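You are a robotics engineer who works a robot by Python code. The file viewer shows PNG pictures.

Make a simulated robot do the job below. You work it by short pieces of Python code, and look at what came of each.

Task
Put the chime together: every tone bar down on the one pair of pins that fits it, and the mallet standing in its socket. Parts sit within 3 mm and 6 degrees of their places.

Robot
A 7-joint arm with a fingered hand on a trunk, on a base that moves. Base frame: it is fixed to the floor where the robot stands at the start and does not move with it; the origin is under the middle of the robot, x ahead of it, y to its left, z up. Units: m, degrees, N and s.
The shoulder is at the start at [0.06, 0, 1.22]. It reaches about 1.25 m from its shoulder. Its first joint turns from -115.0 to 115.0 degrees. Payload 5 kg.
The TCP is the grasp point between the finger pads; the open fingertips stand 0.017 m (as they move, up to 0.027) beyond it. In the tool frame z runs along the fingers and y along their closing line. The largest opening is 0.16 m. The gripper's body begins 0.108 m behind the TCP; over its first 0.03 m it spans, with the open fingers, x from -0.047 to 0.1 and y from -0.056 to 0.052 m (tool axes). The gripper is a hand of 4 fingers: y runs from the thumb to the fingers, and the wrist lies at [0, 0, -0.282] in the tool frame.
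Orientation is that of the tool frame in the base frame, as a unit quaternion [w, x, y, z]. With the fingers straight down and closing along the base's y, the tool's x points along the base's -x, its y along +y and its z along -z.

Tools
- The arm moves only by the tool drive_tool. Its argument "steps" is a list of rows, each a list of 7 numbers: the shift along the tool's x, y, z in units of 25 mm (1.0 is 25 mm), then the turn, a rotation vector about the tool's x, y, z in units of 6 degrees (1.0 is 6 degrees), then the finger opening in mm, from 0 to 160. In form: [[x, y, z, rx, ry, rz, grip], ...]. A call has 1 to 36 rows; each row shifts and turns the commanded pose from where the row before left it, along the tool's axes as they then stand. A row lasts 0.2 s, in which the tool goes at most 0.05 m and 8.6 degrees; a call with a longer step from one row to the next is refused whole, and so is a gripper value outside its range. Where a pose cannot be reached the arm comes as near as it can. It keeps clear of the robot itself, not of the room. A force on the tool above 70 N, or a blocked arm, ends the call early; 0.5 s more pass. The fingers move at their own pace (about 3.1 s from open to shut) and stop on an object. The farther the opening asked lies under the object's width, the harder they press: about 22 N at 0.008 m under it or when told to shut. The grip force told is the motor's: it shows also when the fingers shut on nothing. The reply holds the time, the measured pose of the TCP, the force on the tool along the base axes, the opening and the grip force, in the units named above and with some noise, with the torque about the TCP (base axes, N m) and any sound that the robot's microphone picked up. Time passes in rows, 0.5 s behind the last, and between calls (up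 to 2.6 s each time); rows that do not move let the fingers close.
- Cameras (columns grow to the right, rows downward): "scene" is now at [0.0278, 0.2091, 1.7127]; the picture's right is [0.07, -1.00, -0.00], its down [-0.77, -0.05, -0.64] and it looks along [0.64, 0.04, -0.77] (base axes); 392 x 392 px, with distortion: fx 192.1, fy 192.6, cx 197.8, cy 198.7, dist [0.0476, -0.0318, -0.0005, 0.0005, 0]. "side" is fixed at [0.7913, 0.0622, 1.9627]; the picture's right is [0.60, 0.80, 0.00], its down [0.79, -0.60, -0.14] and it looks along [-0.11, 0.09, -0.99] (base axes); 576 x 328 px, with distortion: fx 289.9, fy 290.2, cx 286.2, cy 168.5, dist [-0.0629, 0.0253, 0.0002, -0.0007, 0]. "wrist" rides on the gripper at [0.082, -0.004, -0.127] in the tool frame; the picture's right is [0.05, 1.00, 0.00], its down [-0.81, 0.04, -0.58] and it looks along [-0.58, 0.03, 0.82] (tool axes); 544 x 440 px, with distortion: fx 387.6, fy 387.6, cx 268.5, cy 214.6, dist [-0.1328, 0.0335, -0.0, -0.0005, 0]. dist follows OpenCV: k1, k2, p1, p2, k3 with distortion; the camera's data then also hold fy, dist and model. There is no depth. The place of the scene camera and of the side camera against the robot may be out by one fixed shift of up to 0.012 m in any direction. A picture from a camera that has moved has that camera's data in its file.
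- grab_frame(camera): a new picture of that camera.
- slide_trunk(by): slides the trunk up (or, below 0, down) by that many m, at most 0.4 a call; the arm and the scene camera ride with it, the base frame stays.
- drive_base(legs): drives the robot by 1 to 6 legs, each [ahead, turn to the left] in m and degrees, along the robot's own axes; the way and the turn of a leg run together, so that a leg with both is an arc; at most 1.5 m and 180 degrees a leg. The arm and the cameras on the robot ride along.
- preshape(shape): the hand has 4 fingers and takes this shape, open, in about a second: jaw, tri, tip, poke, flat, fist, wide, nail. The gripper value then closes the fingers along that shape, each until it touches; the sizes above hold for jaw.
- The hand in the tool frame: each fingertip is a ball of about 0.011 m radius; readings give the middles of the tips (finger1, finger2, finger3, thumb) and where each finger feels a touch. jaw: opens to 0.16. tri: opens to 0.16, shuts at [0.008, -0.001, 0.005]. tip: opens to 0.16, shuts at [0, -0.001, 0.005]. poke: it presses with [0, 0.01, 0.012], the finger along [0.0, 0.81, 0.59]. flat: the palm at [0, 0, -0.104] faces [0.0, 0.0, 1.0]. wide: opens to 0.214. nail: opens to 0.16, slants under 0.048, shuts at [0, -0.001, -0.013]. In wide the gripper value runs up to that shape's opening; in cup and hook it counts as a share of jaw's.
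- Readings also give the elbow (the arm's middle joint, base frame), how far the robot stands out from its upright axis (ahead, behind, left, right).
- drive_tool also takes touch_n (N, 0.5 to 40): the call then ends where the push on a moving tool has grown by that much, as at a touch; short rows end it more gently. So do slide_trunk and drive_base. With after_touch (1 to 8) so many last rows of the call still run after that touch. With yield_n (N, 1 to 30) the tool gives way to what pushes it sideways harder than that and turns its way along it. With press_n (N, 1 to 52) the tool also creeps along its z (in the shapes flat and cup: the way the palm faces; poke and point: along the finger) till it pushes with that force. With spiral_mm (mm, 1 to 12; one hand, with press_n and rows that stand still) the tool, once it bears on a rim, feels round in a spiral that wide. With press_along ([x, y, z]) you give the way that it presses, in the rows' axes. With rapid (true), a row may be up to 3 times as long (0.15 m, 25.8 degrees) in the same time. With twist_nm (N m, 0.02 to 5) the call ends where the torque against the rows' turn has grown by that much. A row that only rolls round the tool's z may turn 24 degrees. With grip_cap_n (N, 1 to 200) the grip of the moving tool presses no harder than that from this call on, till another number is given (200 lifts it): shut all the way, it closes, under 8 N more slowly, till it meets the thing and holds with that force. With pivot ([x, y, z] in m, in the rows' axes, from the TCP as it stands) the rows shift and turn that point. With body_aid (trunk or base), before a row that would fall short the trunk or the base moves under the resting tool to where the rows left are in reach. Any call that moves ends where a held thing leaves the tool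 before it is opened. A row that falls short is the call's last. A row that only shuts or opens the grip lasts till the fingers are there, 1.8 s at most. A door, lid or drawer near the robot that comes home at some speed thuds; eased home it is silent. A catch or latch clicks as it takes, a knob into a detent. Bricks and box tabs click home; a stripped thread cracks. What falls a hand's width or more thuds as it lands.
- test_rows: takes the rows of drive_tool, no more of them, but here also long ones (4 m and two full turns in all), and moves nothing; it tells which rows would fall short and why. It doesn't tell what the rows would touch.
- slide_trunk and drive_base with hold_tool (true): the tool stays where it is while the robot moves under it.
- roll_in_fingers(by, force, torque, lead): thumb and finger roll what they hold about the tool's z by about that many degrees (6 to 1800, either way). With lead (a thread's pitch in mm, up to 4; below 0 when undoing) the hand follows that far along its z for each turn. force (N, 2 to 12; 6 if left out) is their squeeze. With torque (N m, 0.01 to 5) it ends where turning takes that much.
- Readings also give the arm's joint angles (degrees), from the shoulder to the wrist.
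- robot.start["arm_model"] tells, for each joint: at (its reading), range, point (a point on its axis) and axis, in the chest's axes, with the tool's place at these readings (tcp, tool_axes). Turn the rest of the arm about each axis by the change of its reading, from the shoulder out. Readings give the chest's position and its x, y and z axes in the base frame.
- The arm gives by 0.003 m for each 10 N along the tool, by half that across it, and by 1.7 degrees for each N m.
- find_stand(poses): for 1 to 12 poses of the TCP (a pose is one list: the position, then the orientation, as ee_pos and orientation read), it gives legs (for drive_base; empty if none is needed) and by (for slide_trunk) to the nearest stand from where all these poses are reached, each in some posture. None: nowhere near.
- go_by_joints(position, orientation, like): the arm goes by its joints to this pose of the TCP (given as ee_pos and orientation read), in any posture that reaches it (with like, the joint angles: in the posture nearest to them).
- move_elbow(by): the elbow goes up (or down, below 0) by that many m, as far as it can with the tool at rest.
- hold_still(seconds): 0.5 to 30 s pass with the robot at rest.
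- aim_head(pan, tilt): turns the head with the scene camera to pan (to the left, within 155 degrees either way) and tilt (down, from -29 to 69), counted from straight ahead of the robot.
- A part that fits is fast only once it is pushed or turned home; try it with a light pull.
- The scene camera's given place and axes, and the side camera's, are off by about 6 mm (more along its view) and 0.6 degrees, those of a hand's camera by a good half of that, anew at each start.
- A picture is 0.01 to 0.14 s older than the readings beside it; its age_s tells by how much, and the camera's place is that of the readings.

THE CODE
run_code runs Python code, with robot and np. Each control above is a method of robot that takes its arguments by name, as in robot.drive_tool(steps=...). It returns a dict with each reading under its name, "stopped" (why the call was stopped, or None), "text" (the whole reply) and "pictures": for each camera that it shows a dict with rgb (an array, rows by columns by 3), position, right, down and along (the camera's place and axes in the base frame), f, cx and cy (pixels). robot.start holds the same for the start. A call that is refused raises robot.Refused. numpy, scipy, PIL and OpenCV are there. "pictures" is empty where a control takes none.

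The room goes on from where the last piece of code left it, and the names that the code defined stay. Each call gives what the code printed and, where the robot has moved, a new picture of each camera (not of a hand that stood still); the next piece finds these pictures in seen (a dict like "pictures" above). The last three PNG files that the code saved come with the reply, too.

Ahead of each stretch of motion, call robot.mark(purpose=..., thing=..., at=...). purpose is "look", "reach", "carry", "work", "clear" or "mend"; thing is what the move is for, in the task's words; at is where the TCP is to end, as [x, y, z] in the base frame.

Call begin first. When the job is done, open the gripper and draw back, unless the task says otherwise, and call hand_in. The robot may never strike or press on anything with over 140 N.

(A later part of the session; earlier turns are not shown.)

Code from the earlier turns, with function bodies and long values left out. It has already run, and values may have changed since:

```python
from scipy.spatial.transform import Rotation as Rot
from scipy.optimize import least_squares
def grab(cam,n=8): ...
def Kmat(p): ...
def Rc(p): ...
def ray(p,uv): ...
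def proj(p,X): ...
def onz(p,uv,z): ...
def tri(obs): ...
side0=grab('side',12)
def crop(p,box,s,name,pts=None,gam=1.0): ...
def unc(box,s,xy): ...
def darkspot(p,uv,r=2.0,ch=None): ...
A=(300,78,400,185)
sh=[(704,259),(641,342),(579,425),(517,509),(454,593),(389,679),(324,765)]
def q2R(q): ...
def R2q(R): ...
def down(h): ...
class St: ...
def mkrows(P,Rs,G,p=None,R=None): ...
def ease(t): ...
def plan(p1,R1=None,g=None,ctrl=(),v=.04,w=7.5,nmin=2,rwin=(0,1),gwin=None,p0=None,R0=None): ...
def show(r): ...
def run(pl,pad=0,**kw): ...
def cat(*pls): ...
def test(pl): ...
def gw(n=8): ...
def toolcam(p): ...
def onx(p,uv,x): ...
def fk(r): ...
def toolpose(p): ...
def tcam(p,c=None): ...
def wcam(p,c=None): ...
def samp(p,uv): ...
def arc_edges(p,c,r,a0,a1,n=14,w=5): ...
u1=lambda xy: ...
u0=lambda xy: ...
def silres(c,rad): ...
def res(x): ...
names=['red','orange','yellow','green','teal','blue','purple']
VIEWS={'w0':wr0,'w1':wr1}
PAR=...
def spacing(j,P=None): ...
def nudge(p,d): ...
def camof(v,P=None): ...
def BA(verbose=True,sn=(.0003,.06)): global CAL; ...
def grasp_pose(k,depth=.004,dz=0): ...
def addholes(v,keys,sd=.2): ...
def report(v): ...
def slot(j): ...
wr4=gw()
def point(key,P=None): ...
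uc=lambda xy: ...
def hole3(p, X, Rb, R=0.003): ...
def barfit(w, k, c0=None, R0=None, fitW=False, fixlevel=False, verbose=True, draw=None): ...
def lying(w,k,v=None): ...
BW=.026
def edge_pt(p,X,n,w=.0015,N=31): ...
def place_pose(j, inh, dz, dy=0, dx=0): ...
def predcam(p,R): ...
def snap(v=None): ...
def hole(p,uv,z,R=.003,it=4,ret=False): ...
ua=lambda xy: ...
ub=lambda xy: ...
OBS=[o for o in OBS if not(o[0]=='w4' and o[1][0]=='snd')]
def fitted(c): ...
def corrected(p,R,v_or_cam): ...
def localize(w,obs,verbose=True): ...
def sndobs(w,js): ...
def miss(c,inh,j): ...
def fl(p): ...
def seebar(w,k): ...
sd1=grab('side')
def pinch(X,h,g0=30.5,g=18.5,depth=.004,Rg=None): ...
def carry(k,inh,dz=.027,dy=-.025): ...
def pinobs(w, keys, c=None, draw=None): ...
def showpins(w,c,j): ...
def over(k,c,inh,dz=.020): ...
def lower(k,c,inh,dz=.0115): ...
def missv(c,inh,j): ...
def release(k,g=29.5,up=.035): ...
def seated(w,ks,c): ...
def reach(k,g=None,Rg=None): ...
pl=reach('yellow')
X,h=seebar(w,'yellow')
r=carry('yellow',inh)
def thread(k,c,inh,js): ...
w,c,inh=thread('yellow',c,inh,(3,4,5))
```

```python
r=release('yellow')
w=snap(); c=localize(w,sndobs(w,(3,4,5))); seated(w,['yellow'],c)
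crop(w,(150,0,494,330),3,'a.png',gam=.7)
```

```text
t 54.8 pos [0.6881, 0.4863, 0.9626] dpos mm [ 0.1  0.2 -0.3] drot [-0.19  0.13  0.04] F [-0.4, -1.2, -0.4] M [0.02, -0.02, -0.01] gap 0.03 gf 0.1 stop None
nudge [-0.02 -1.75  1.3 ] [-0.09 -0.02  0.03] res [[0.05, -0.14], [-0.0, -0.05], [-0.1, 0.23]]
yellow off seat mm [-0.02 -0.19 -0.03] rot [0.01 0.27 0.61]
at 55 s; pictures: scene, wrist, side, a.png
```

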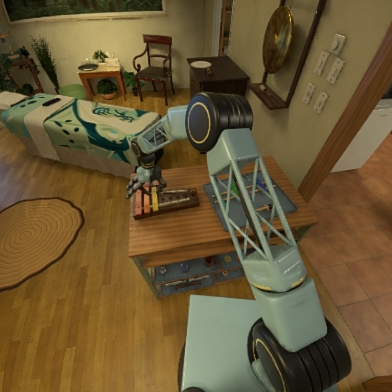

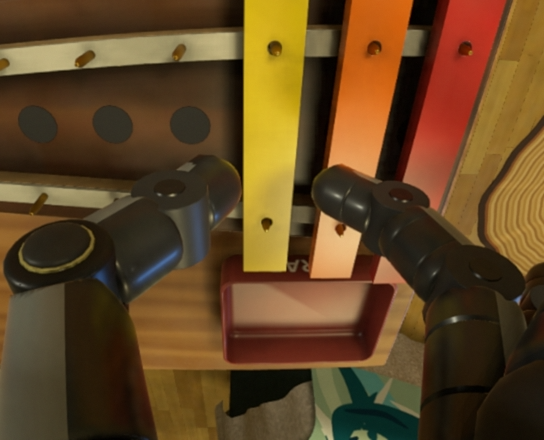

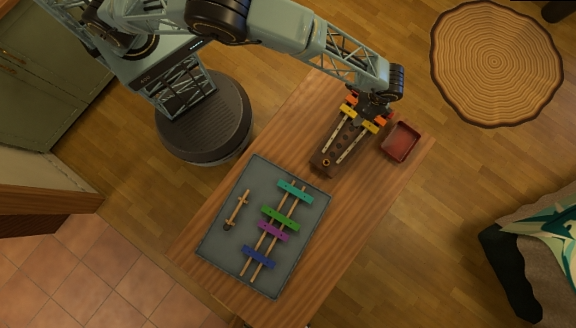

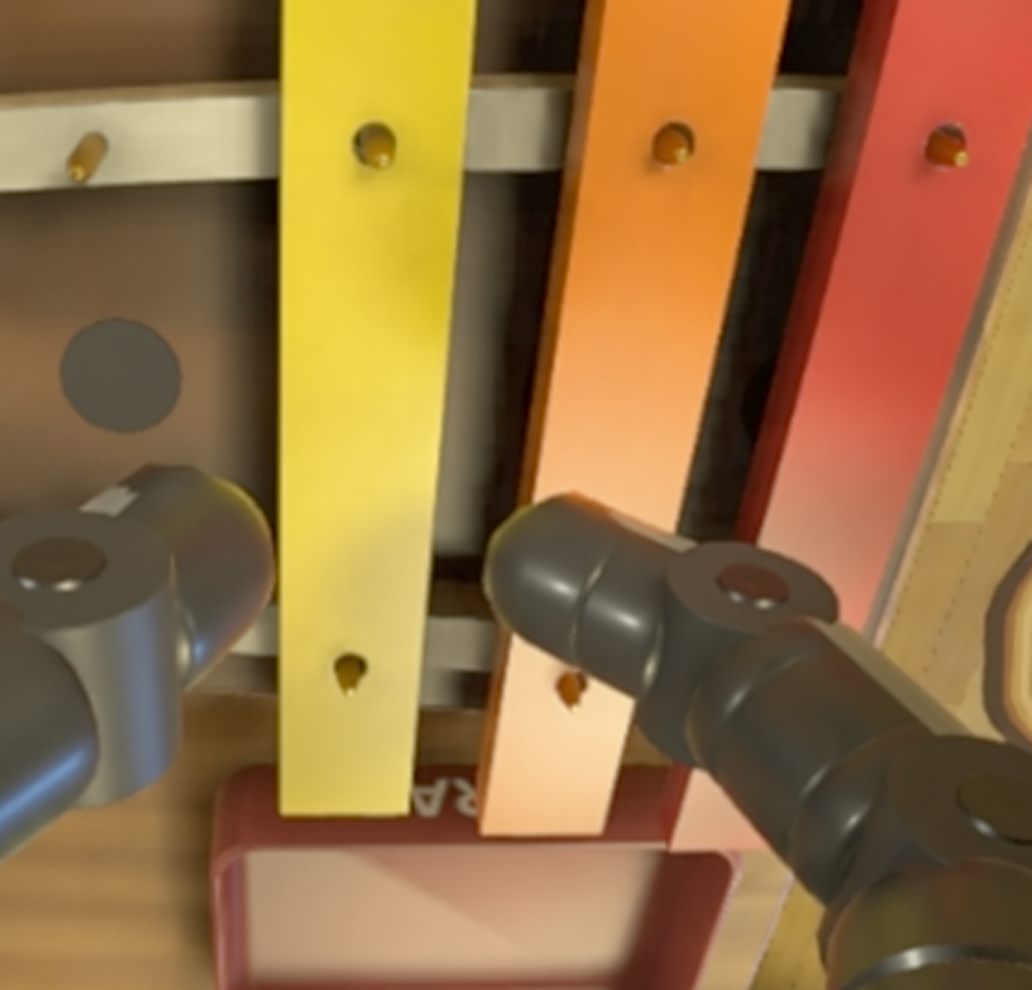

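```python
run(reach('green'),pad=2)
w=snap(); X,h=seebar(w,'green')
sd2=grab('side')
def chshift(sd):
    out=[darkspot(sd,unc(A,10,sh[j]),4.0,ch=0)-darkspot(side0,unc(A,10,sh[j]),4.0,ch=0) for j in (4,5,6)]
    print('chime shift px',np.round(out,2).tolist())
chshift(sd1); chshift(sd2)
if np.linalg.norm(X[:2]-PAR['bgreen'][:2])<.003 and abs(X[2]-.881)<.002:
    r=pinch(X,h,g=18,depth=.0035)
    w=snap(); inh=barfit(w,'green')
```

```text
16 rows
t 58.6 pos [0.8015, 0.0278, 0.9065] dpos mm [-1.  -1.   0.2] drot [0.25 0.13 0.16] F [0.2, -0.1, 0.7] M [0.02, -0.02, 0.0] gap 0.03 gf 0.0 stop None
green c mm [-1.07 -2.63 25.77] rot [-0.63 -0.   -0.23] W,L [ 26.05 156.81] 157.0 holes [276.53  68.31 264.33 241.66] rms 0.53 sd [0.06 0.03 0.13]
bar via cmd [0.804  0.0281 0.8804] 23.1 model [0.8025 0.0288] [0.881] 23.52
chime shift px [[-0.01, 0.04], [0.01, 0.01], [-0.13, -0.13]]
chime shift px [[-0.03, -0.0], [0.0, 0.0], [-0.02, -0.03]]
t 61.2 pos [0.8031, 0.0283, 0.882] dpos mm [-0.9  0.2 -0.2] drot [0.36 0.16 0.11] F [-0.8, 1.0, 1.2] M [0.23, 0.09, 0.01] gap 0.0242 gf 14.3 stop None
[[0.0299, 0.1053, -0.0009], [-0.0001, 0.0213, 0.0045], [-0.03, 0.1059, -0.0008], [-0.0002, -0.0225, 0.0026]] [[0.0302, 0.105, 0.0079], [0.0001, 0.0135, 0.0047], [-0.0293, 0.105, 0.0079], [0.0, -0.0127, 0.0046]]
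green c mm [0.68 0.22 1.39] rot [-1.2   0.07  0.17] W,L [ 25.97 156.69] 157.0 holes [285.44  82.61 271.38 272.89] rms 0.72 sd [0.17 0.04 0.38]
at 61 s; pictures: scene, wrist, side
```

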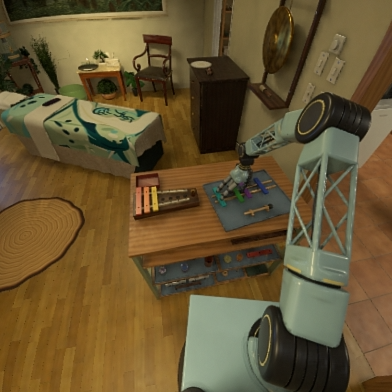

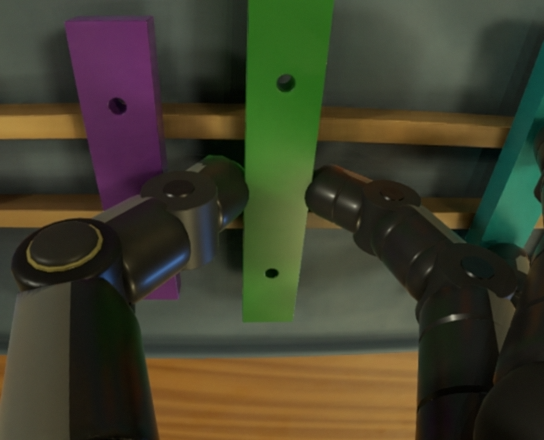

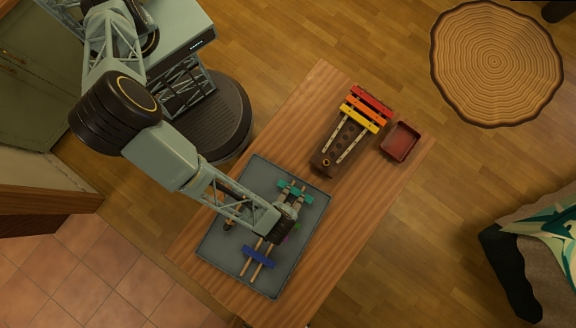

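```python
r=carry('green',inh); print(r['fingertips'])
w=snap(); inh=barfit(w,'green')
c=localize(w,sndobs(w,(5,6))); showpins(w,c,3)
```

```text
17 rows
t 65.4 pos [0.7066, 0.4205, 0.9461] dpos mm [-0.6 -0.4  0.3] drot [0.09 0.14 0.06] F [-0.2, 0.3, -1.7] M [-0.02, 0.03, 0.01] gap 0.0242 gf 14.1 stop None
[[0.0303, 0.0977, 0.0038], [-0.0001, 0.0213, 0.0045], [-0.0295, 0.0975, 0.0041], [-0.0002, -0.0225, 0.0026]]
green c mm [0.43 0.25 1.51] rot [-1.16  0.06  0.22] W,L [ 25.95 156.79] 157.0 holes [285.4   83.24 271.29 273.09] rms 0.67 sd [0.17 0.04 0.37]
nudge [-1.   -0.62 -0.16] [-0.03  0.03  0.  ] res [[0.02, -0.12], [-0.03, 0.08]]
box (np.int64(322), np.int64(44), np.int64(366), np.int64(88))
box (np.int64(295), np.int64(213), np.int64(339), np.int64(257))
at 65 s; pictures: scene, wrist, side, b.png, a.png
```

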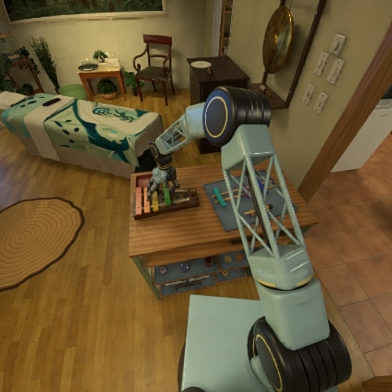

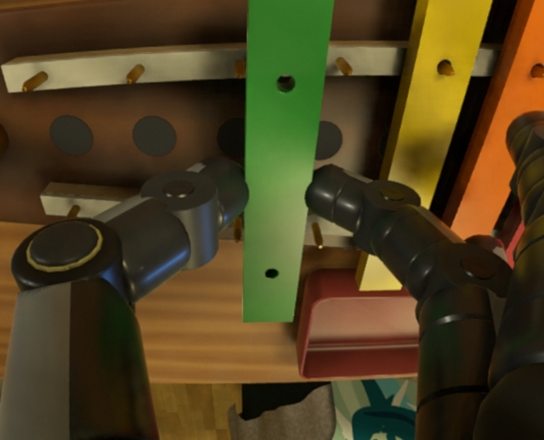

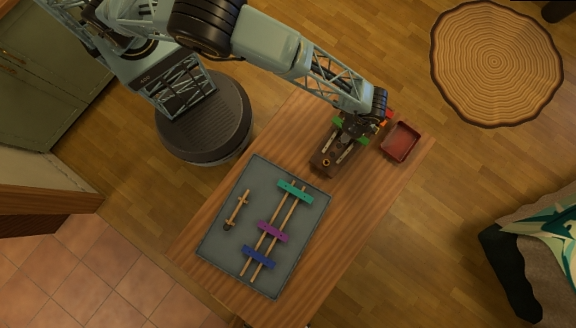

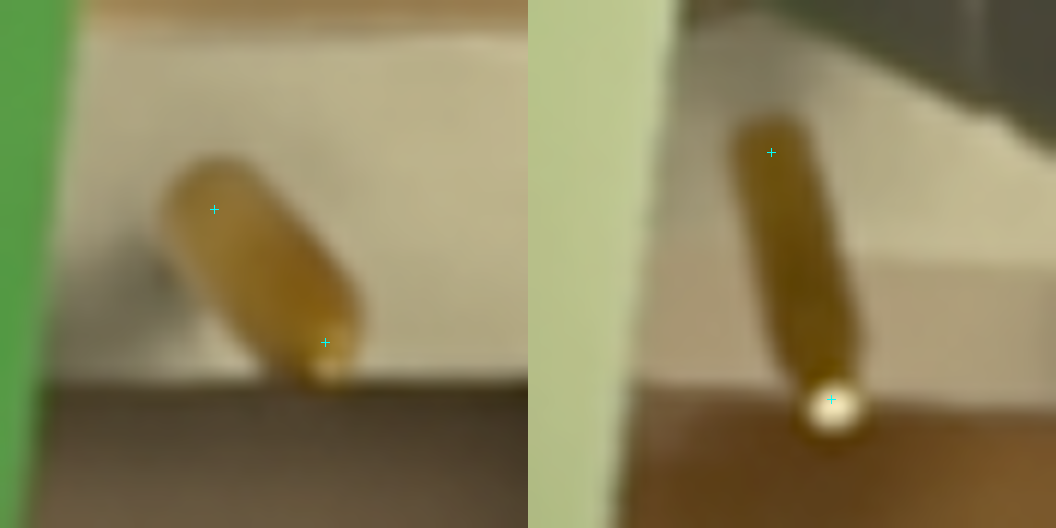

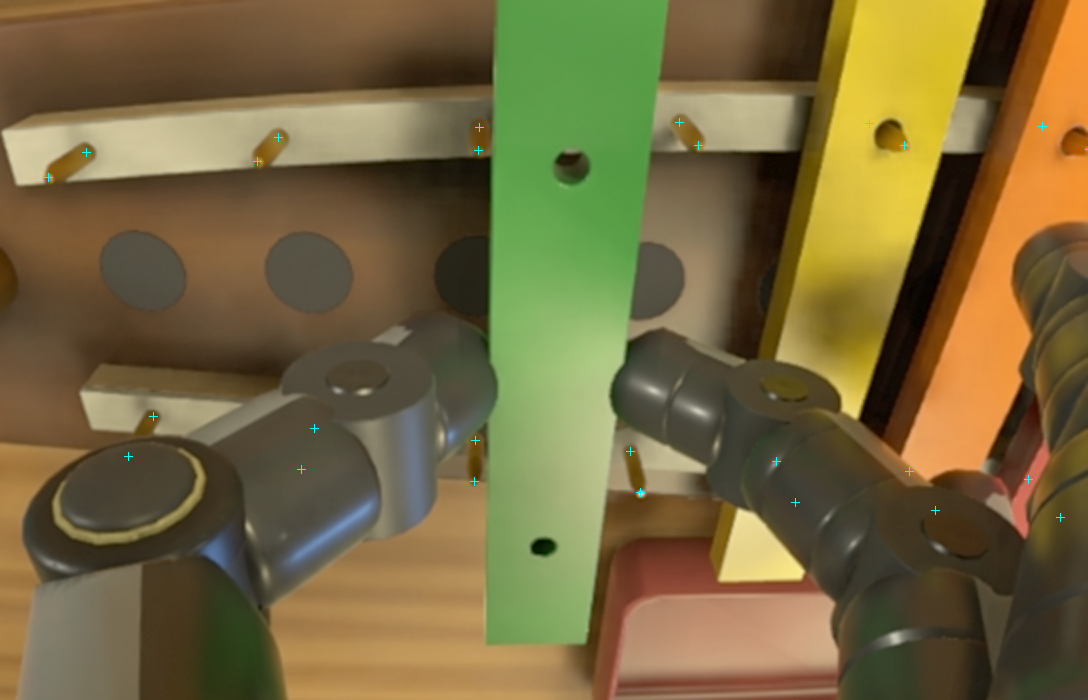

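```python
w,c,inh=thread('green',c,inh,(4,5,6))
```

```text
t 67.0 pos [0.6997, 0.4448, 0.9394] dpos mm [-0.8 -1.3  1. ] drot [ 0.02  0.15 -0.03] F [0.2, -0.8, -1.0] M [0.02, 0.02, -0.02] gap 0.0242 gf 14.4 stop None
green c mm [0.61 0.25 1.09] rot [-1.25  0.35  0.25] W,L [ 25.87 157.08] 157.0 holes [285.36  83.26 271.3  273.08] rms 0.7 sd [0.18 0.04 0.4 ]
nudge [ 0.18 -0.38 -0.19] [-0.02 -0.01  0.02] res [[-0.06, -0.17], [0.05, 0.17]]
hole bottom - pin tip mm [[0.03, -0.26, 4.07], [0.03, -0.6, 3.46]]
t 68.5 pos [0.6994, 0.4455, 0.9296] dpos mm [-1.  -0.7  1.1] drot [-0.04  0.07 -0.15] F [0.1, 0.7, -0.4] M [0.02, -0.02, -0.01] gap 0.024 gf 13.9 stop None
mean F [0.35, 0.0, -0.82] [[0.0303, 0.0977, 0.0038], [-0.0012, 0.0196, 0.0053], [-0.0295, 0.0975, 0.0041], [-0.0002, -0.0225, 0.0026]] [None, [0.0002, 0.0144, 0.0052], None, [0.0003, -0.0132, 0.0043]]
green c mm [0.74 0.17 0.86] rot [-1.09  0.45  0.28] W,L [ 25.81 157.04] 157.0 holes [285.21  83.14 271.18 273.13] rms 0.7 sd [0.18 0.04 0.4 ]
nudge [ 0.23 -1.15  0.11] [-0.04 -0.01  0.01] res [[-0.04, -0.14], [0.01, 0.14]]
hole bottom - pin tip mm [[-0.24, 0.12, -6.03], [-0.24, -0.16, -5.88]]
at 69 s; pictures: scene, wrist, side, a.png
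```

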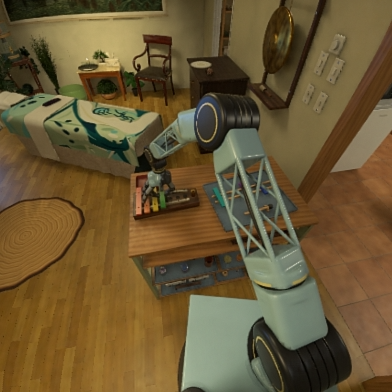

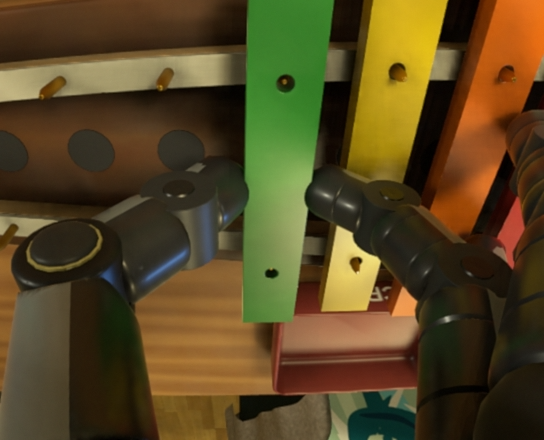

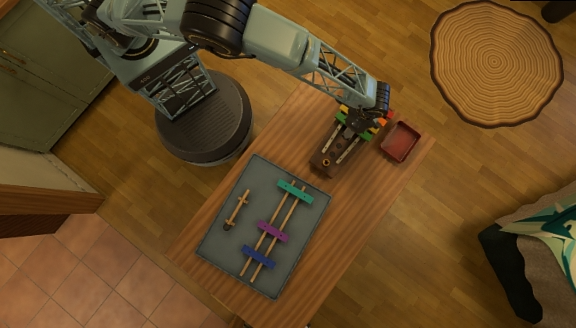

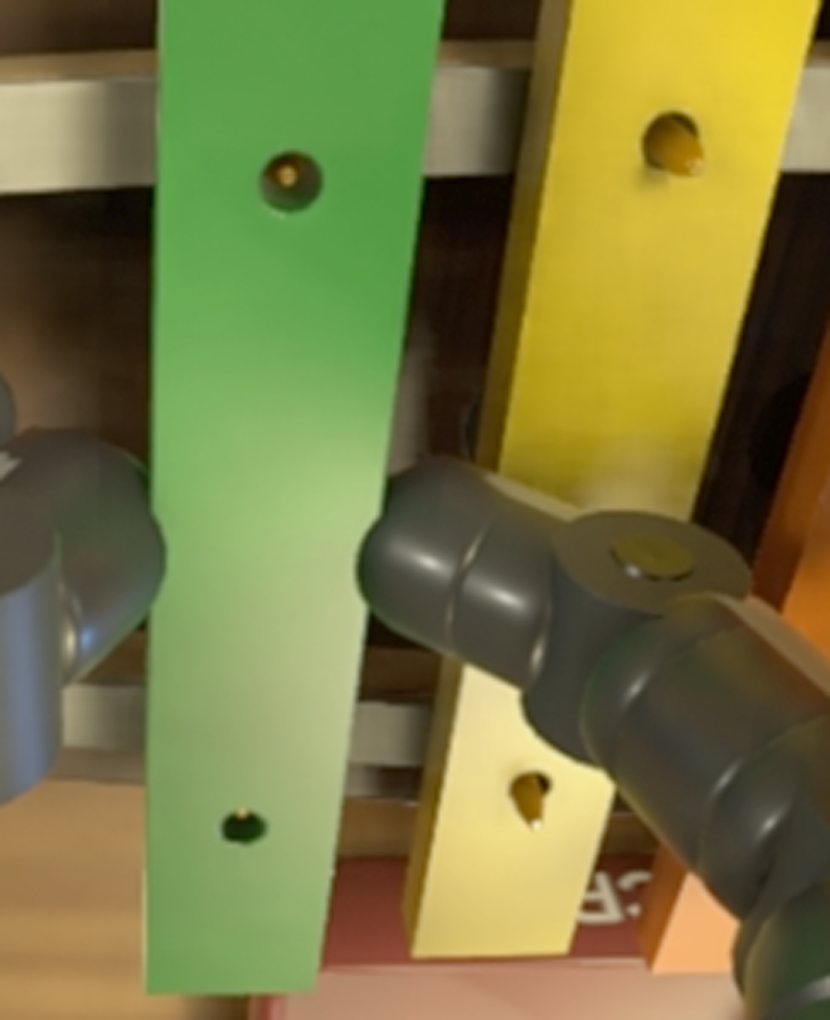

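```python
r=release('green')
w=snap(); c=localize(w,sndobs(w,(4,5,6))); seated(w,['green'],c)
crop(w,(150,0,494,330),3,'a.png',gam=.7)
ENDR=Rot.from_euler('z',90,degrees=True)*Rot.from_euler('x',-1,degrees=True)
pl=reach('teal',g=156,Rg=ENDR); test(pl)
```

```text
t 70.7 pos [0.6997, 0.4462, 0.9629] dpos mm [-0.7 -0.  -0.6] drot [-0.04  0.07 -0.15] F [-0.1, -0.3, 0.0] M [0.0, 0.0, -0.01] gap 0.0297 gf 0.0 stop None
nudge [ 1.4  -0.31  0.13] [-0.03 -0.04  0.05] res [[-0.06, -0.08], [0.01, -0.06], [0.03, 0.2]]
green off seat mm [ 0.61 -0.45  0.83] rot [-0.43  0.32  0.17]
18 rows
every row is in reach
fingertips at the last pose, as now bent (base frame): [[0.859, 0.205, 0.921], [0.781, 0.139, 0.9], [0.883, 0.149, 0.921], [0.733, 0.118, 0.901]]
at 71 s; pictures: scene, wrist, side, a.png
```

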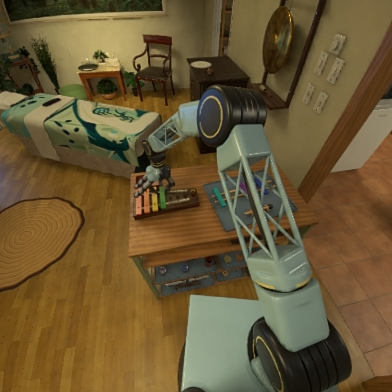

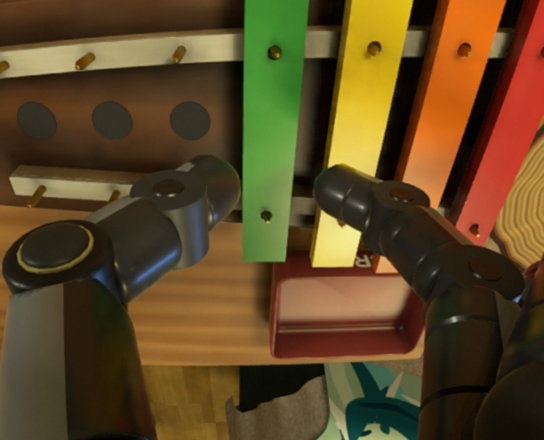

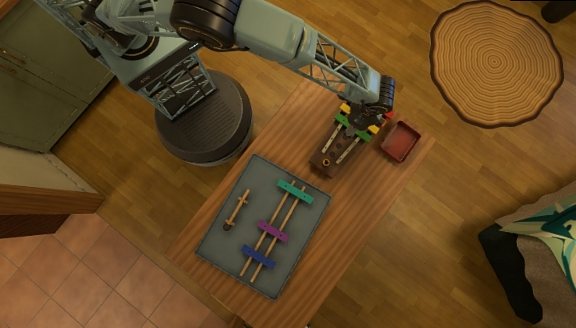

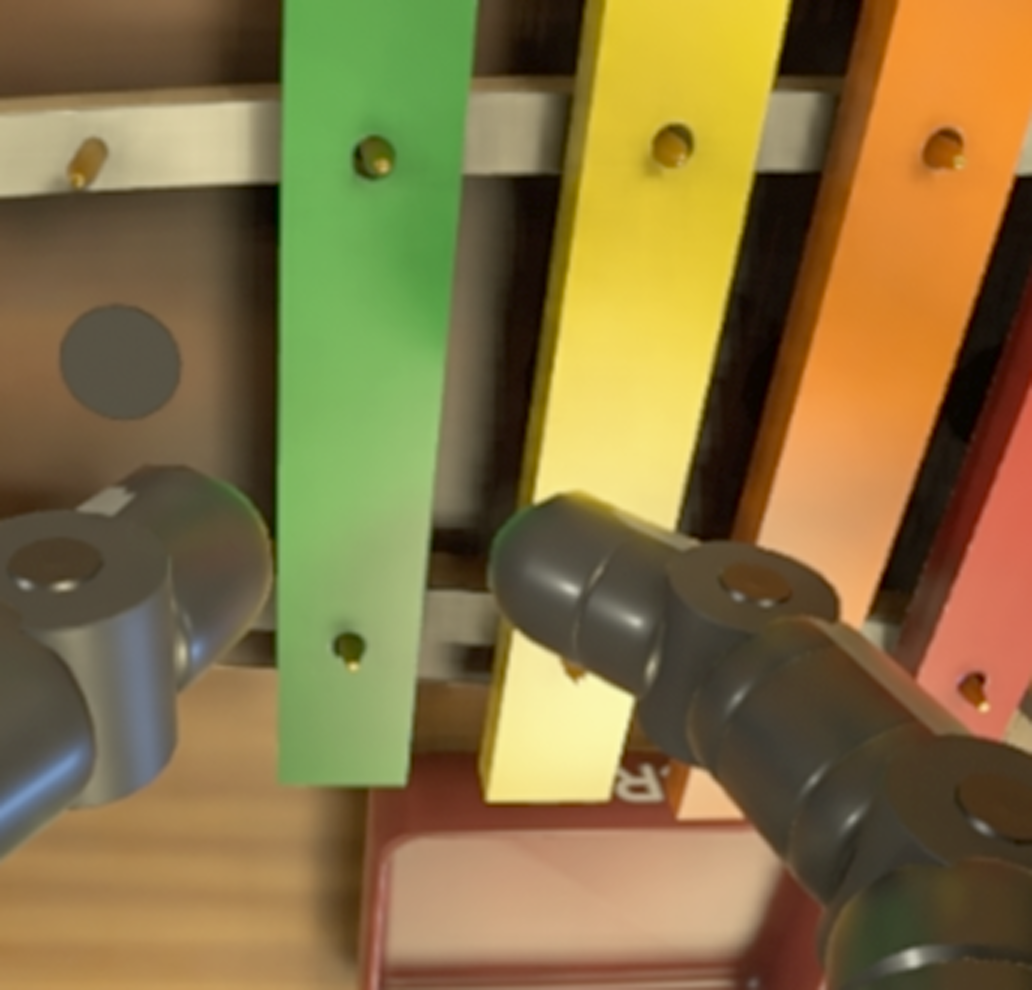

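```python
r=run(pl,pad=2); print(r['fingertips'])
w=snap('w6')
crop(w,(0,0,544,380),2,'a.png',pts=proj(wcam(w),[point(('bar',k,i)) for k in names[4:] for i in(0,1)]),gam=.7)
```

```text
t 74.9 pos [0.7592, 0.1289, 0.906] dpos mm [ 0.3 -0.8 -0.3] drot [0.34 0.16 0.25] F [1.1, 0.4, 0.0] M [0.01, -0.03, 0.01] gap 0.1564 gf 0.1 stop None
[[0.0299, 0.1218, -0.0131], [0.0002, 0.0889, 0.0059], [-0.0299, 0.1228, -0.0127], [0.0002, -0.0903, 0.0039]]
at 75 s; pictures: scene, wrist, side, a.png
```

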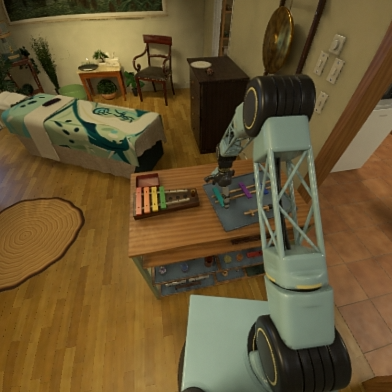

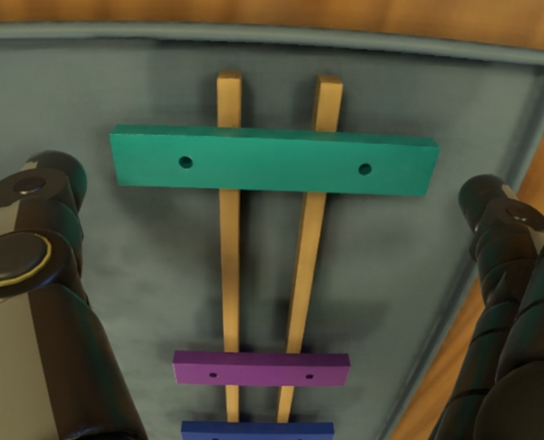

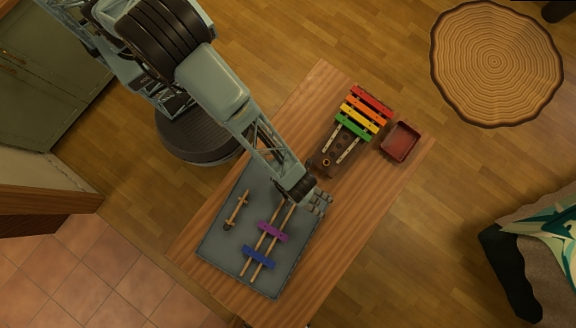

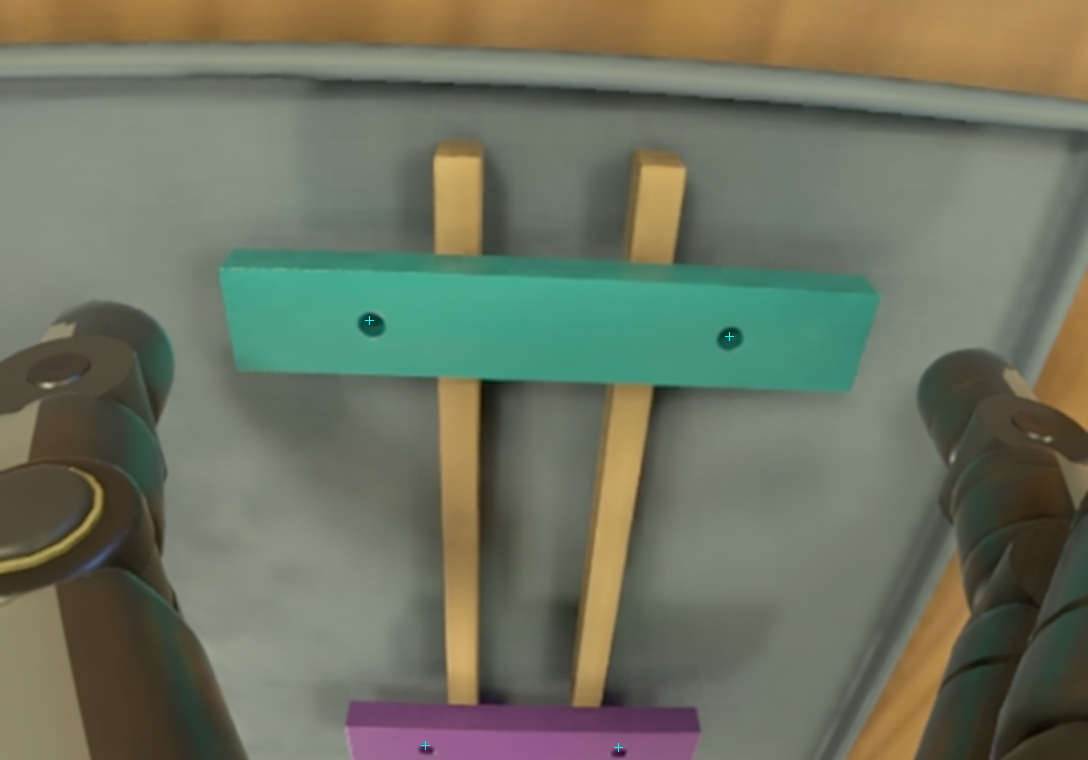

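```python
REND=(down(0)*ENDR).inv()   # bar frame in the tool frame for the end grip
def barfit2(w,k,c0=None,R0=None,fixlevel=False,verbose=True,draw=None):
    cam=tcam(w); j=names.index(k); s=spacing(j); L=s/.552
    R0=REND if R0 is None else R0; c0=np.array([0,0,.0013]) if c0 is None else c0
    x=np.r_[c0,0,0,0,L,.010]
    for it,wd in enumerate((.003,.0015,.001)):
        Rb=R0*Rot.from_rotvec(x[3:6]); T=lambda v:x[:3]+Rb.apply(v)
        H=[hole3(cam,T([sg*s/2,0,0]),Rb)[0] for sg in(-1,1)]
        E=[]   # kind: 0 far top edge, 1 near bottom edge, 2/3 ends
        for xx in np.linspace(-L/2+.012,L/2-.012,18):
            u,c=edge_pt(cam,T([xx,-BW/2,0]),Rb.apply([0,-1,0]),wd)
            if c>25: E.append((0,u))
            u,c=edge_pt(cam,T([xx,BW/2,-x[7]]),Rb.apply([0,1,0]),wd)
            if c>25: E.append((1,u))
        for yy in(-.011,-.009,.009,.011):
            for kk,sg in((2,-1),(3,1)):
                u,c=edge_pt(cam,T([sg*x[6]/2,yy,0]),Rb.apply([sg,0,0]),wd)
                if c>25: E.append((kk,u))
        D=ray(cam,[e[1] for e in E]); kd=np.array([e[0] for e in E])
        def res(x):
            Rb=R0*Rot.from_rotvec(x[3:6]); o=Rb.inv().apply(cam['position']-x[:3]); d=Rb.inv().apply(D)
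            Q=o-d*((o[2]+np.where(kd==1,x[7],0))/d[:,2])[:,None]
            re=np.select([kd==0,kd==1,kd==2,kd==3],[-Q[:,1]-BW/2,Q[:,1]-BW/2,-Q[:,0]-x[6]/2,Q[:,0]-x[6]/2])/.0002
            rh=(proj(cam,x[:3]+Rb.apply([[-s/2,0,0],[s/2,0,0]]))-H).ravel()/.12
            return np.r_[re,rh,x[3]/np.radians(.01 if fixlevel else 2),x[4]/np.radians(.2 if fixlevel else 1),(x[6]-L)/.0003,(x[7]-.010)/(.002 if fixlevel else .0002)]
        o=least_squares(res,x,loss='soft_l1',x_scale=.001); x=o.x
    Rb=R0*Rot.from_rotvec(x[3:6])
    if verbose: print(k,'c mm',(x[:3]*1e3).round(2),'rot',np.degrees(x[3:6]).round(2),'L,t',(x[6:]*1e3).round(2),round(L*1e3,2),'holes',np.round(H,2).ravel(),'rms',np.sqrt((o.fun**2).mean()).round(2))
    if draw: crop(w,(60,110,500,260),2.5,draw,pts=np.vstack([[e[1] for e in E],H]),gam=.8)
    return x[:3],Rb
def seebar2(w,k):
    c,Rb=barfit2(w,k,*lying(w,k),fixlevel=True,draw='b.png')
    p0,R0=w['cmd']; X=p0+R0.apply(c); e=(R0*Rb).apply([1,0,0]); h=np.arctan2(e[1],e[0])
    print('bar via cmd',X,np.degrees(h).round(2),'model',PAR['b'+k][:2],PAR['zb'],np.degrees(PAR['b'+k][2]).round(2))
    return X,h
X,h=seebar2(w,'teal')
if np.linalg.norm(X[:2]-PAR['bteal'][:2])<.003 and abs(X[2]-.881)<.002:
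    r=pinch(X,h,g=138,depth=.0045,Rg=ENDR); print(r['text'])
    w=snap(); inh=barfit2(w,'teal',draw='a.png')
```

```text
teal c mm [-0.44  0.26 26.17] rot [ 0.   -0.1   0.45] L,t [145.7   10.28] 145.96 holes [185.29 162.04 364.52 168.91] rms 0.23
bar via cmd [0.7597 0.1295 0.8801] 23.09 model [0.7587 0.1296] [0.881] 23.01
t 77.7 pos [0.7597, 0.1292, 0.8814] dpos mm [-0.2 -0.4  0.5] drot [0.34 0.16 0.16] F [-1.2, -0.2, 0.3] M [0.01, -0.02, 0.01] gap 0.1417 gf 11.6 stop None
[[0.0296, 0.107, -0.0022], [-0.0006, 0.0785, 0.0062], [-0.0294, 0.1031, 0.0013], [-0.0001, -0.0841, 0.0049]] [None, [0.0003, 0.0724, 0.0047], None, [-0.0004, -0.0741, 0.0019]]
time_s: 77.7
ee_pos: [0.7597, 0.1292, 0.8814]
orientation: [0.002, 0.55, 0.835, 0.009]
contact_force: [-1.2, -0.2, 0.3]
mean force: [-0.1, 0.0, 0.14]
moment: [0.01, -0.02, 0.01]
finger_gap: 0.1417
gripper_force: 11.6
shape: tip
fingertips: [[0.0296, 0.107, -0.0022], [-0.0006, 0.0785, 0.0062], [-0.0294, 0.1031, 0.0013], [-0.0001, -0.0841, 0.0049]]
touch: [-, [0.0003, 0.0724, 0.0047], -, [-0.0004, -0.0741, 0.0019]]
joint angles: [-10.2, 49.1, 0.1, 95.7, 0.7, 34.3, -13.7]
elbow: [0.4598, 0.0698, 1.5147]
joints allow a turn about the tool's z of: [230.0, -200.0]
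trunk travel left (down, up): [-0.575, 0.415]
robot x, y, heading: [0.0007, -0.0013, -0.0]
stands out: [0.882, 0.31, 0.35, 0.35]
chest position: [-0.0006, 0.0007, 1.2204]
chest axes: [[1.0, 0.0, -0.0001], [0.0, 1.0, -0.0001], [0.0001, 0.0001, 1.0]]
head pan, tilt: [3.9, 50.4]
teal c mm [-0.3  -0.77  0.85] rot [-0.22  0.04  0.02] L,t [145.73  10.2 ] 145.96 holes [171.21 192.16 374.84 199.24] rms 0.28
at 78 s; pictures: scene, wrist, side, b.png, a.png
```

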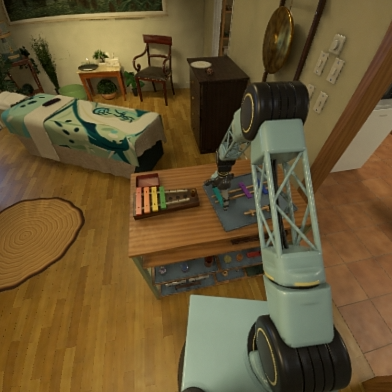

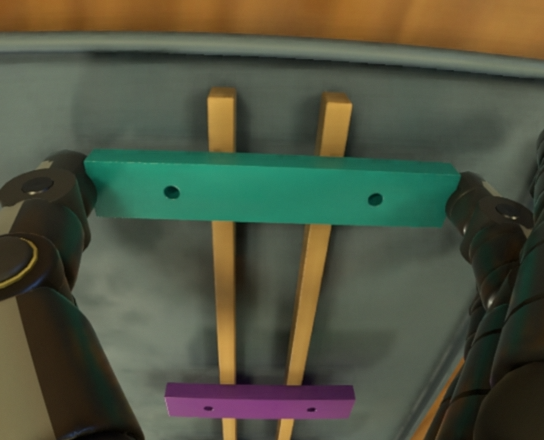

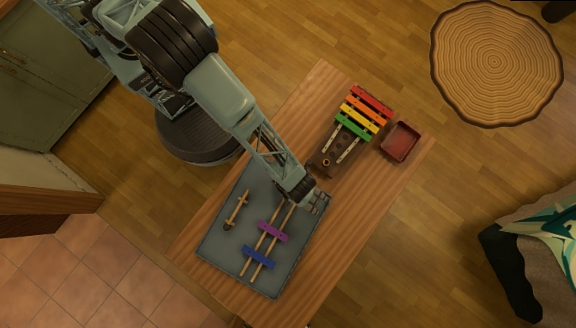

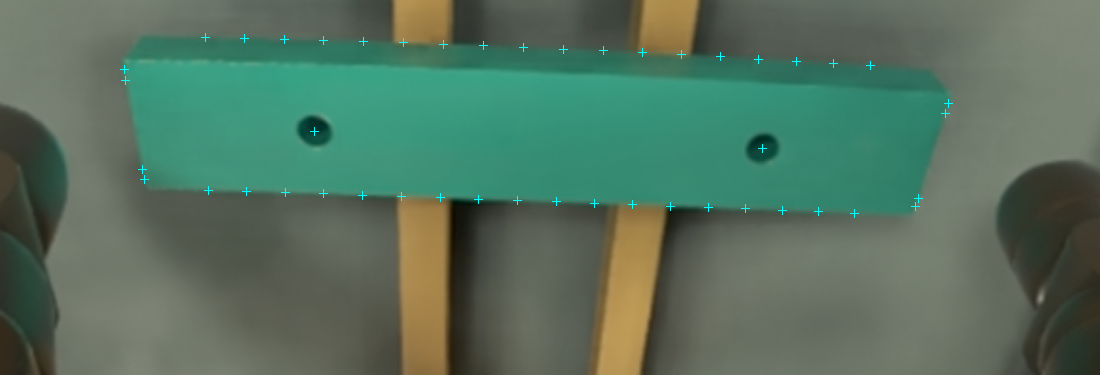

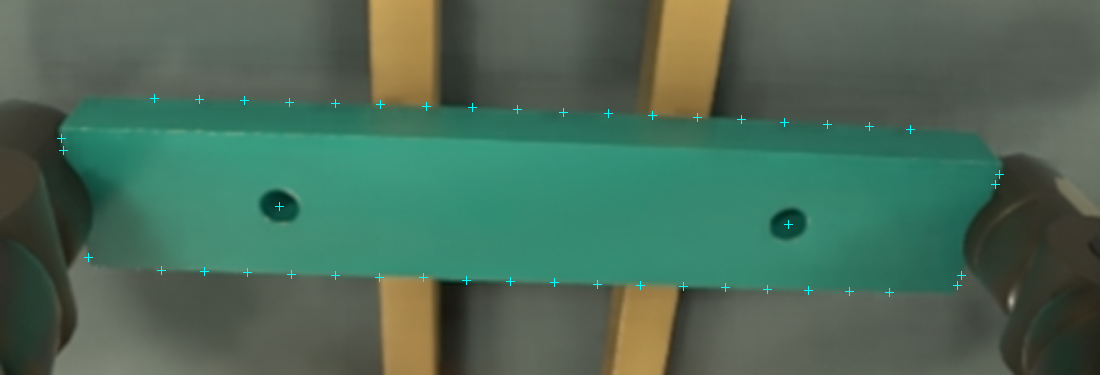

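```python
def place_pose(j,inh,dz,dy=0,dx=0):
    c,Rb=inh; ch=PAR['ch']; Rw=Rot.from_euler('z',ch[2])
    R=Rw*Rb.inv(); X=np.r_[slot(j)[:2],ch[5]+.010+dz]+Rw.apply([dx,dy,0])
    return X-R.apply(c),R
r=carry('teal',inh,dz=.028,dy=-.016); print(r['fingertips'])
w=snap('w7'); inh=barfit2(w,'teal')
c=wcam(w); showpins(w,c,4)
```

```text
13 rows
t 80.9 pos [0.7144, 0.39, 0.947] dpos mm [-1.5  0.3  0.8] drot [ 0.16 -0.28  0.19] F [0.5, 0.6, -1.3] M [-0.01, -0.01, 0.02] gap 0.1437 gf 13.6 stop None
[[0.0299, 0.0964, 0.0042], [-0.0006, 0.0785, 0.0062], [-0.0307, 0.0953, 0.0048], [-0.0001, -0.0841, 0.0049]]
teal c mm [-0.37 -1.09  1.01] rot [-0.01  0.1   0.12] L,t [145.65  10.32] 145.96 holes [170.51 192.29 373.96 198.87] rms 0.48
box (np.int64(162), np.int64(100), np.int64(206), np.int64(144))
box (np.int64(346), np.int64(108), np.int64(390), np.int64(152))
at 81 s; pictures: scene, wrist, side, b.png, a.png
```

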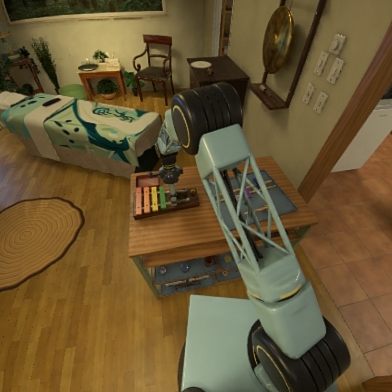

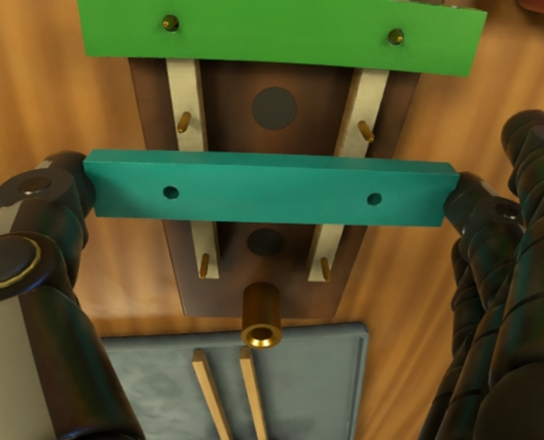

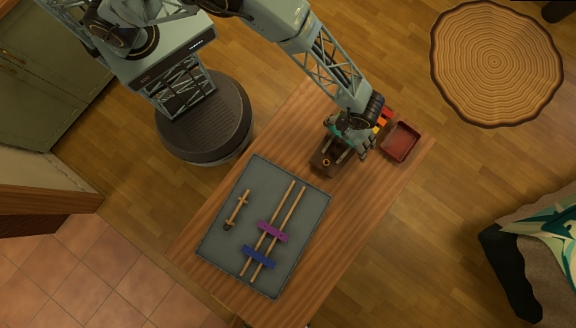

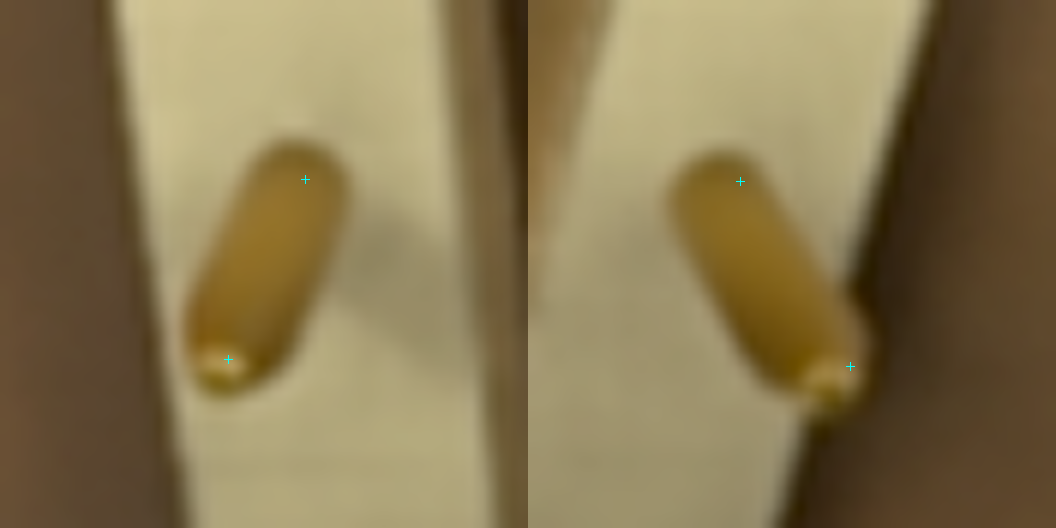

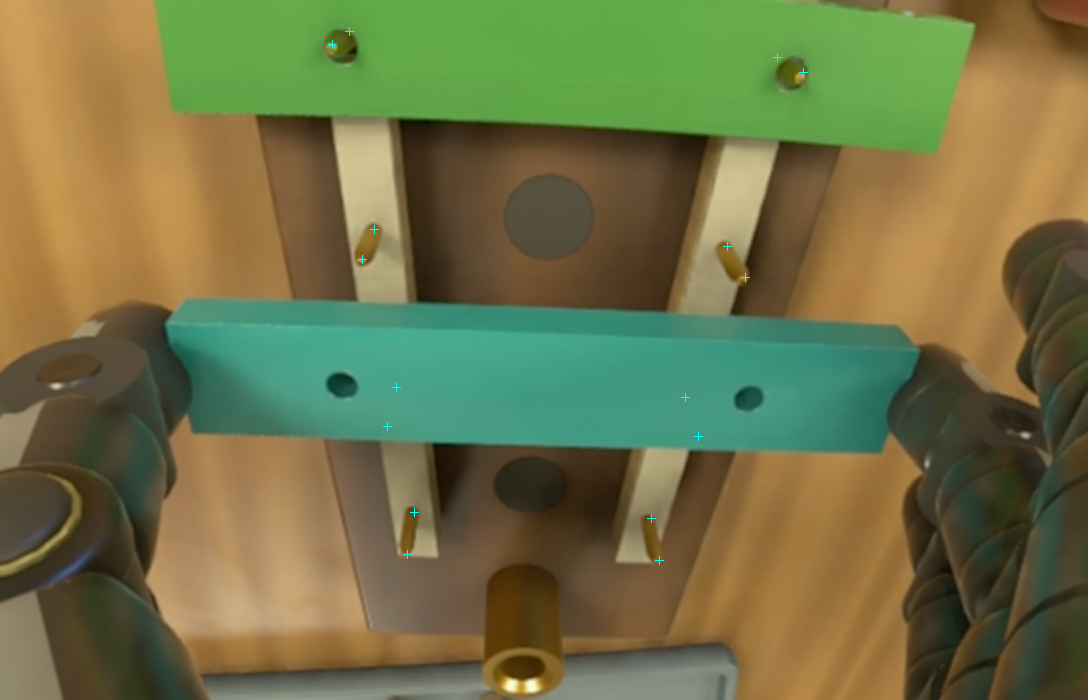

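```python
ua=lambda xy:unc((162,100),12,xy); ub=lambda xy:unc((346,108),12,(xy[0]-528,xy[1]))
ob7=[(('foot',4,0),ua((297,188)),.3),(('pin',4,0),ua((221,371)),.35),(('foot',4,1),ub((720,198)),.3),(('pin',4,1),ub((831,388)),.35)]+sndobs(w,(4,6))
def sockobs(w,c):
    X=PAR['sock'].copy(); q=c
    an=np.radians(np.linspace(0,360,48,endpoint=False)); dv=np.c_[np.cos(an),np.sin(an),0*an]
    away=X-c['position']; away[2]=0; away/=np.linalg.norm(away); dv=dv[dv@away>.05]
    for wd in(.002,.001):
        E=[edge_pt(c,X+d*.0124,d,wd) for d in dv]; Q=onz(c,[e[0] for e in E if e[1]>15],X[2])
        o=least_squares(lambda x:np.r_[(np.linalg.norm(Q[:,:2]-x[:2],axis=1)-x[2])*1e4,(x[2]-.0124)*1e4],[X[0],X[1],.0124],loss='cauchy',x_scale=1e-3); X[:2]=o.x[:2]
    print('socket',X,o.x[2]); return proj(c,X)[0]
us=sockobs(w,c); u4=sockobs(wr4,camof('w4')); print(u4,[o for o in OBS if o[0]=='w4' and o[1]==('sock',)])
OBS=[o for o in OBS if o[0]!='w7' and not(o[0]=='w4' and o[1]==('sock',))]+[('w7',)+o for o in ob7]+[('w7',('sock',),us,.3),('w4',('sock',),u4,.3)]
VIEWS.pop('w6',None)
BA(sn=(.0006,.08))
c=camof('w7')
for o in OBS:
    if o[0]=='w7': print(o[1],(proj(c,point(o[1]))[0]-o[2]).round(2),end='; ')
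inh=barfit2(w,'teal'); missv(c,inh,4)
crop(w,(220,265,305,365),9,'a.png',pts=[us]+list(proj(c,[PAR['sock']+.0124*np.array([np.cos(a),np.sin(a),0]) for a in np.linspace(0,6.28,17)])),gam=.7)
```

```text
socket [0.7444 0.2803 0.929 ] 0.01230290256028903
socket [0.7451 0.28   0.929 ] 0.012387595644160506
[ 24.3746 130.6646] [('w4', ('sock',), array([ 24.8, 129.8]), 0.7)]
cal [-0.13 -3.64  0.44] [-0.003 -0.316 -0.119] sd [0.4  0.46 0.79] [0.07 0.09 0.09]
rad [0.0101 0.0126] sd [0.0004 0.0004]
side [ 3.58 -0.32  1.94] [-0.09  -0.126  0.009] sd [6.73 4.62 1.72] [0.23 0.36 0.07]
zb [0.8814] sd [0.001]
sp [ 0.1049 -0.0061] sd [0.0002 0.    ]
ch [0.6995 0.4446 0.2698 0.0419 0.9248 0.9076] sd [0.0005 0.0005 0.0017 0.0001 0.0009 0.0009]
bred [ 0.8462 -0.0726] 23.51
borange [0.7805 0.0789] 23.57
byellow [ 0.8901 -0.1736] 23.42
bgreen [0.8023 0.0284] 23.51
bteal [0.7585 0.1291] 23.01
bblue [ 0.8689 -0.1235] 23.49
bpurple [ 0.8241 -0.0221] 23.66
nw0 [ 0.05 -0.34  0.12] [-0.043 -0.026 -0.042] sd [0.55 0.57 0.56] [0.07 0.07 0.07]
nw1 [ 0.35  0.04 -0.56] [ 0.005  0.008 -0.004] sd [0.45 0.44 0.48] [0.07 0.07 0.06]
nw2 [-0.62  0.4   0.52] [ 0.028  0.004 -0.022] sd [0.47 0.44 0.49] [0.08 0.07 0.06]
zs [0.8936] sd [0.0009]
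sock [0.7449 0.2795 0.9286] sd [0.0006 0.0006 0.001 ]
nw4 [-0.25 -0.61 -0.53] [-0.007  0.022 -0.003] sd [0.42 0.45 0.41] [0.06 0.07 0.05]
nw5 [0.37 0.19 0.05] [ 0.029  0.009 -0.01 ] sd [0.49 0.47 0.4 ] [0.07 0.07 0.06]
nw7 [0.04 0.28 0.35] [-0.004  0.003  0.094] sd [0.49 0.52 0.43] [0.07 0.07 0.07]
side rms 0.323; w0 rms 0.061; w1 rms 0.051; w2 rms 0.041; w4 rms 0.261; w5 rms 0.258; w7 rms 0.145; 
('foot', 4, 0) [-0.01  0.3 ]; ('pin', 4, 0) [-0.15  0.18]; ('foot', 4, 1) [ 0.07 -0.01]; ('pin', 4, 1) [-0.15 -0.31]; ('snd', 4) [ 0.06 -0.12]; ('snd', 6) [0.05 0.01]; ('sock',) [-0.02  0.07]; teal c mm [-0.07 -1.26  0.58] rot [0.03 0.1  0.11] L,t [145.52  10.28] 145.83 holes [170.51 192.29 373.96 198.87] rms 0.47
hole bottom - pin tip mm [[-0.93, -16.18, 12.32], [-0.94, -15.53, 12.55]]
at 81 s; pictures: a.png
```

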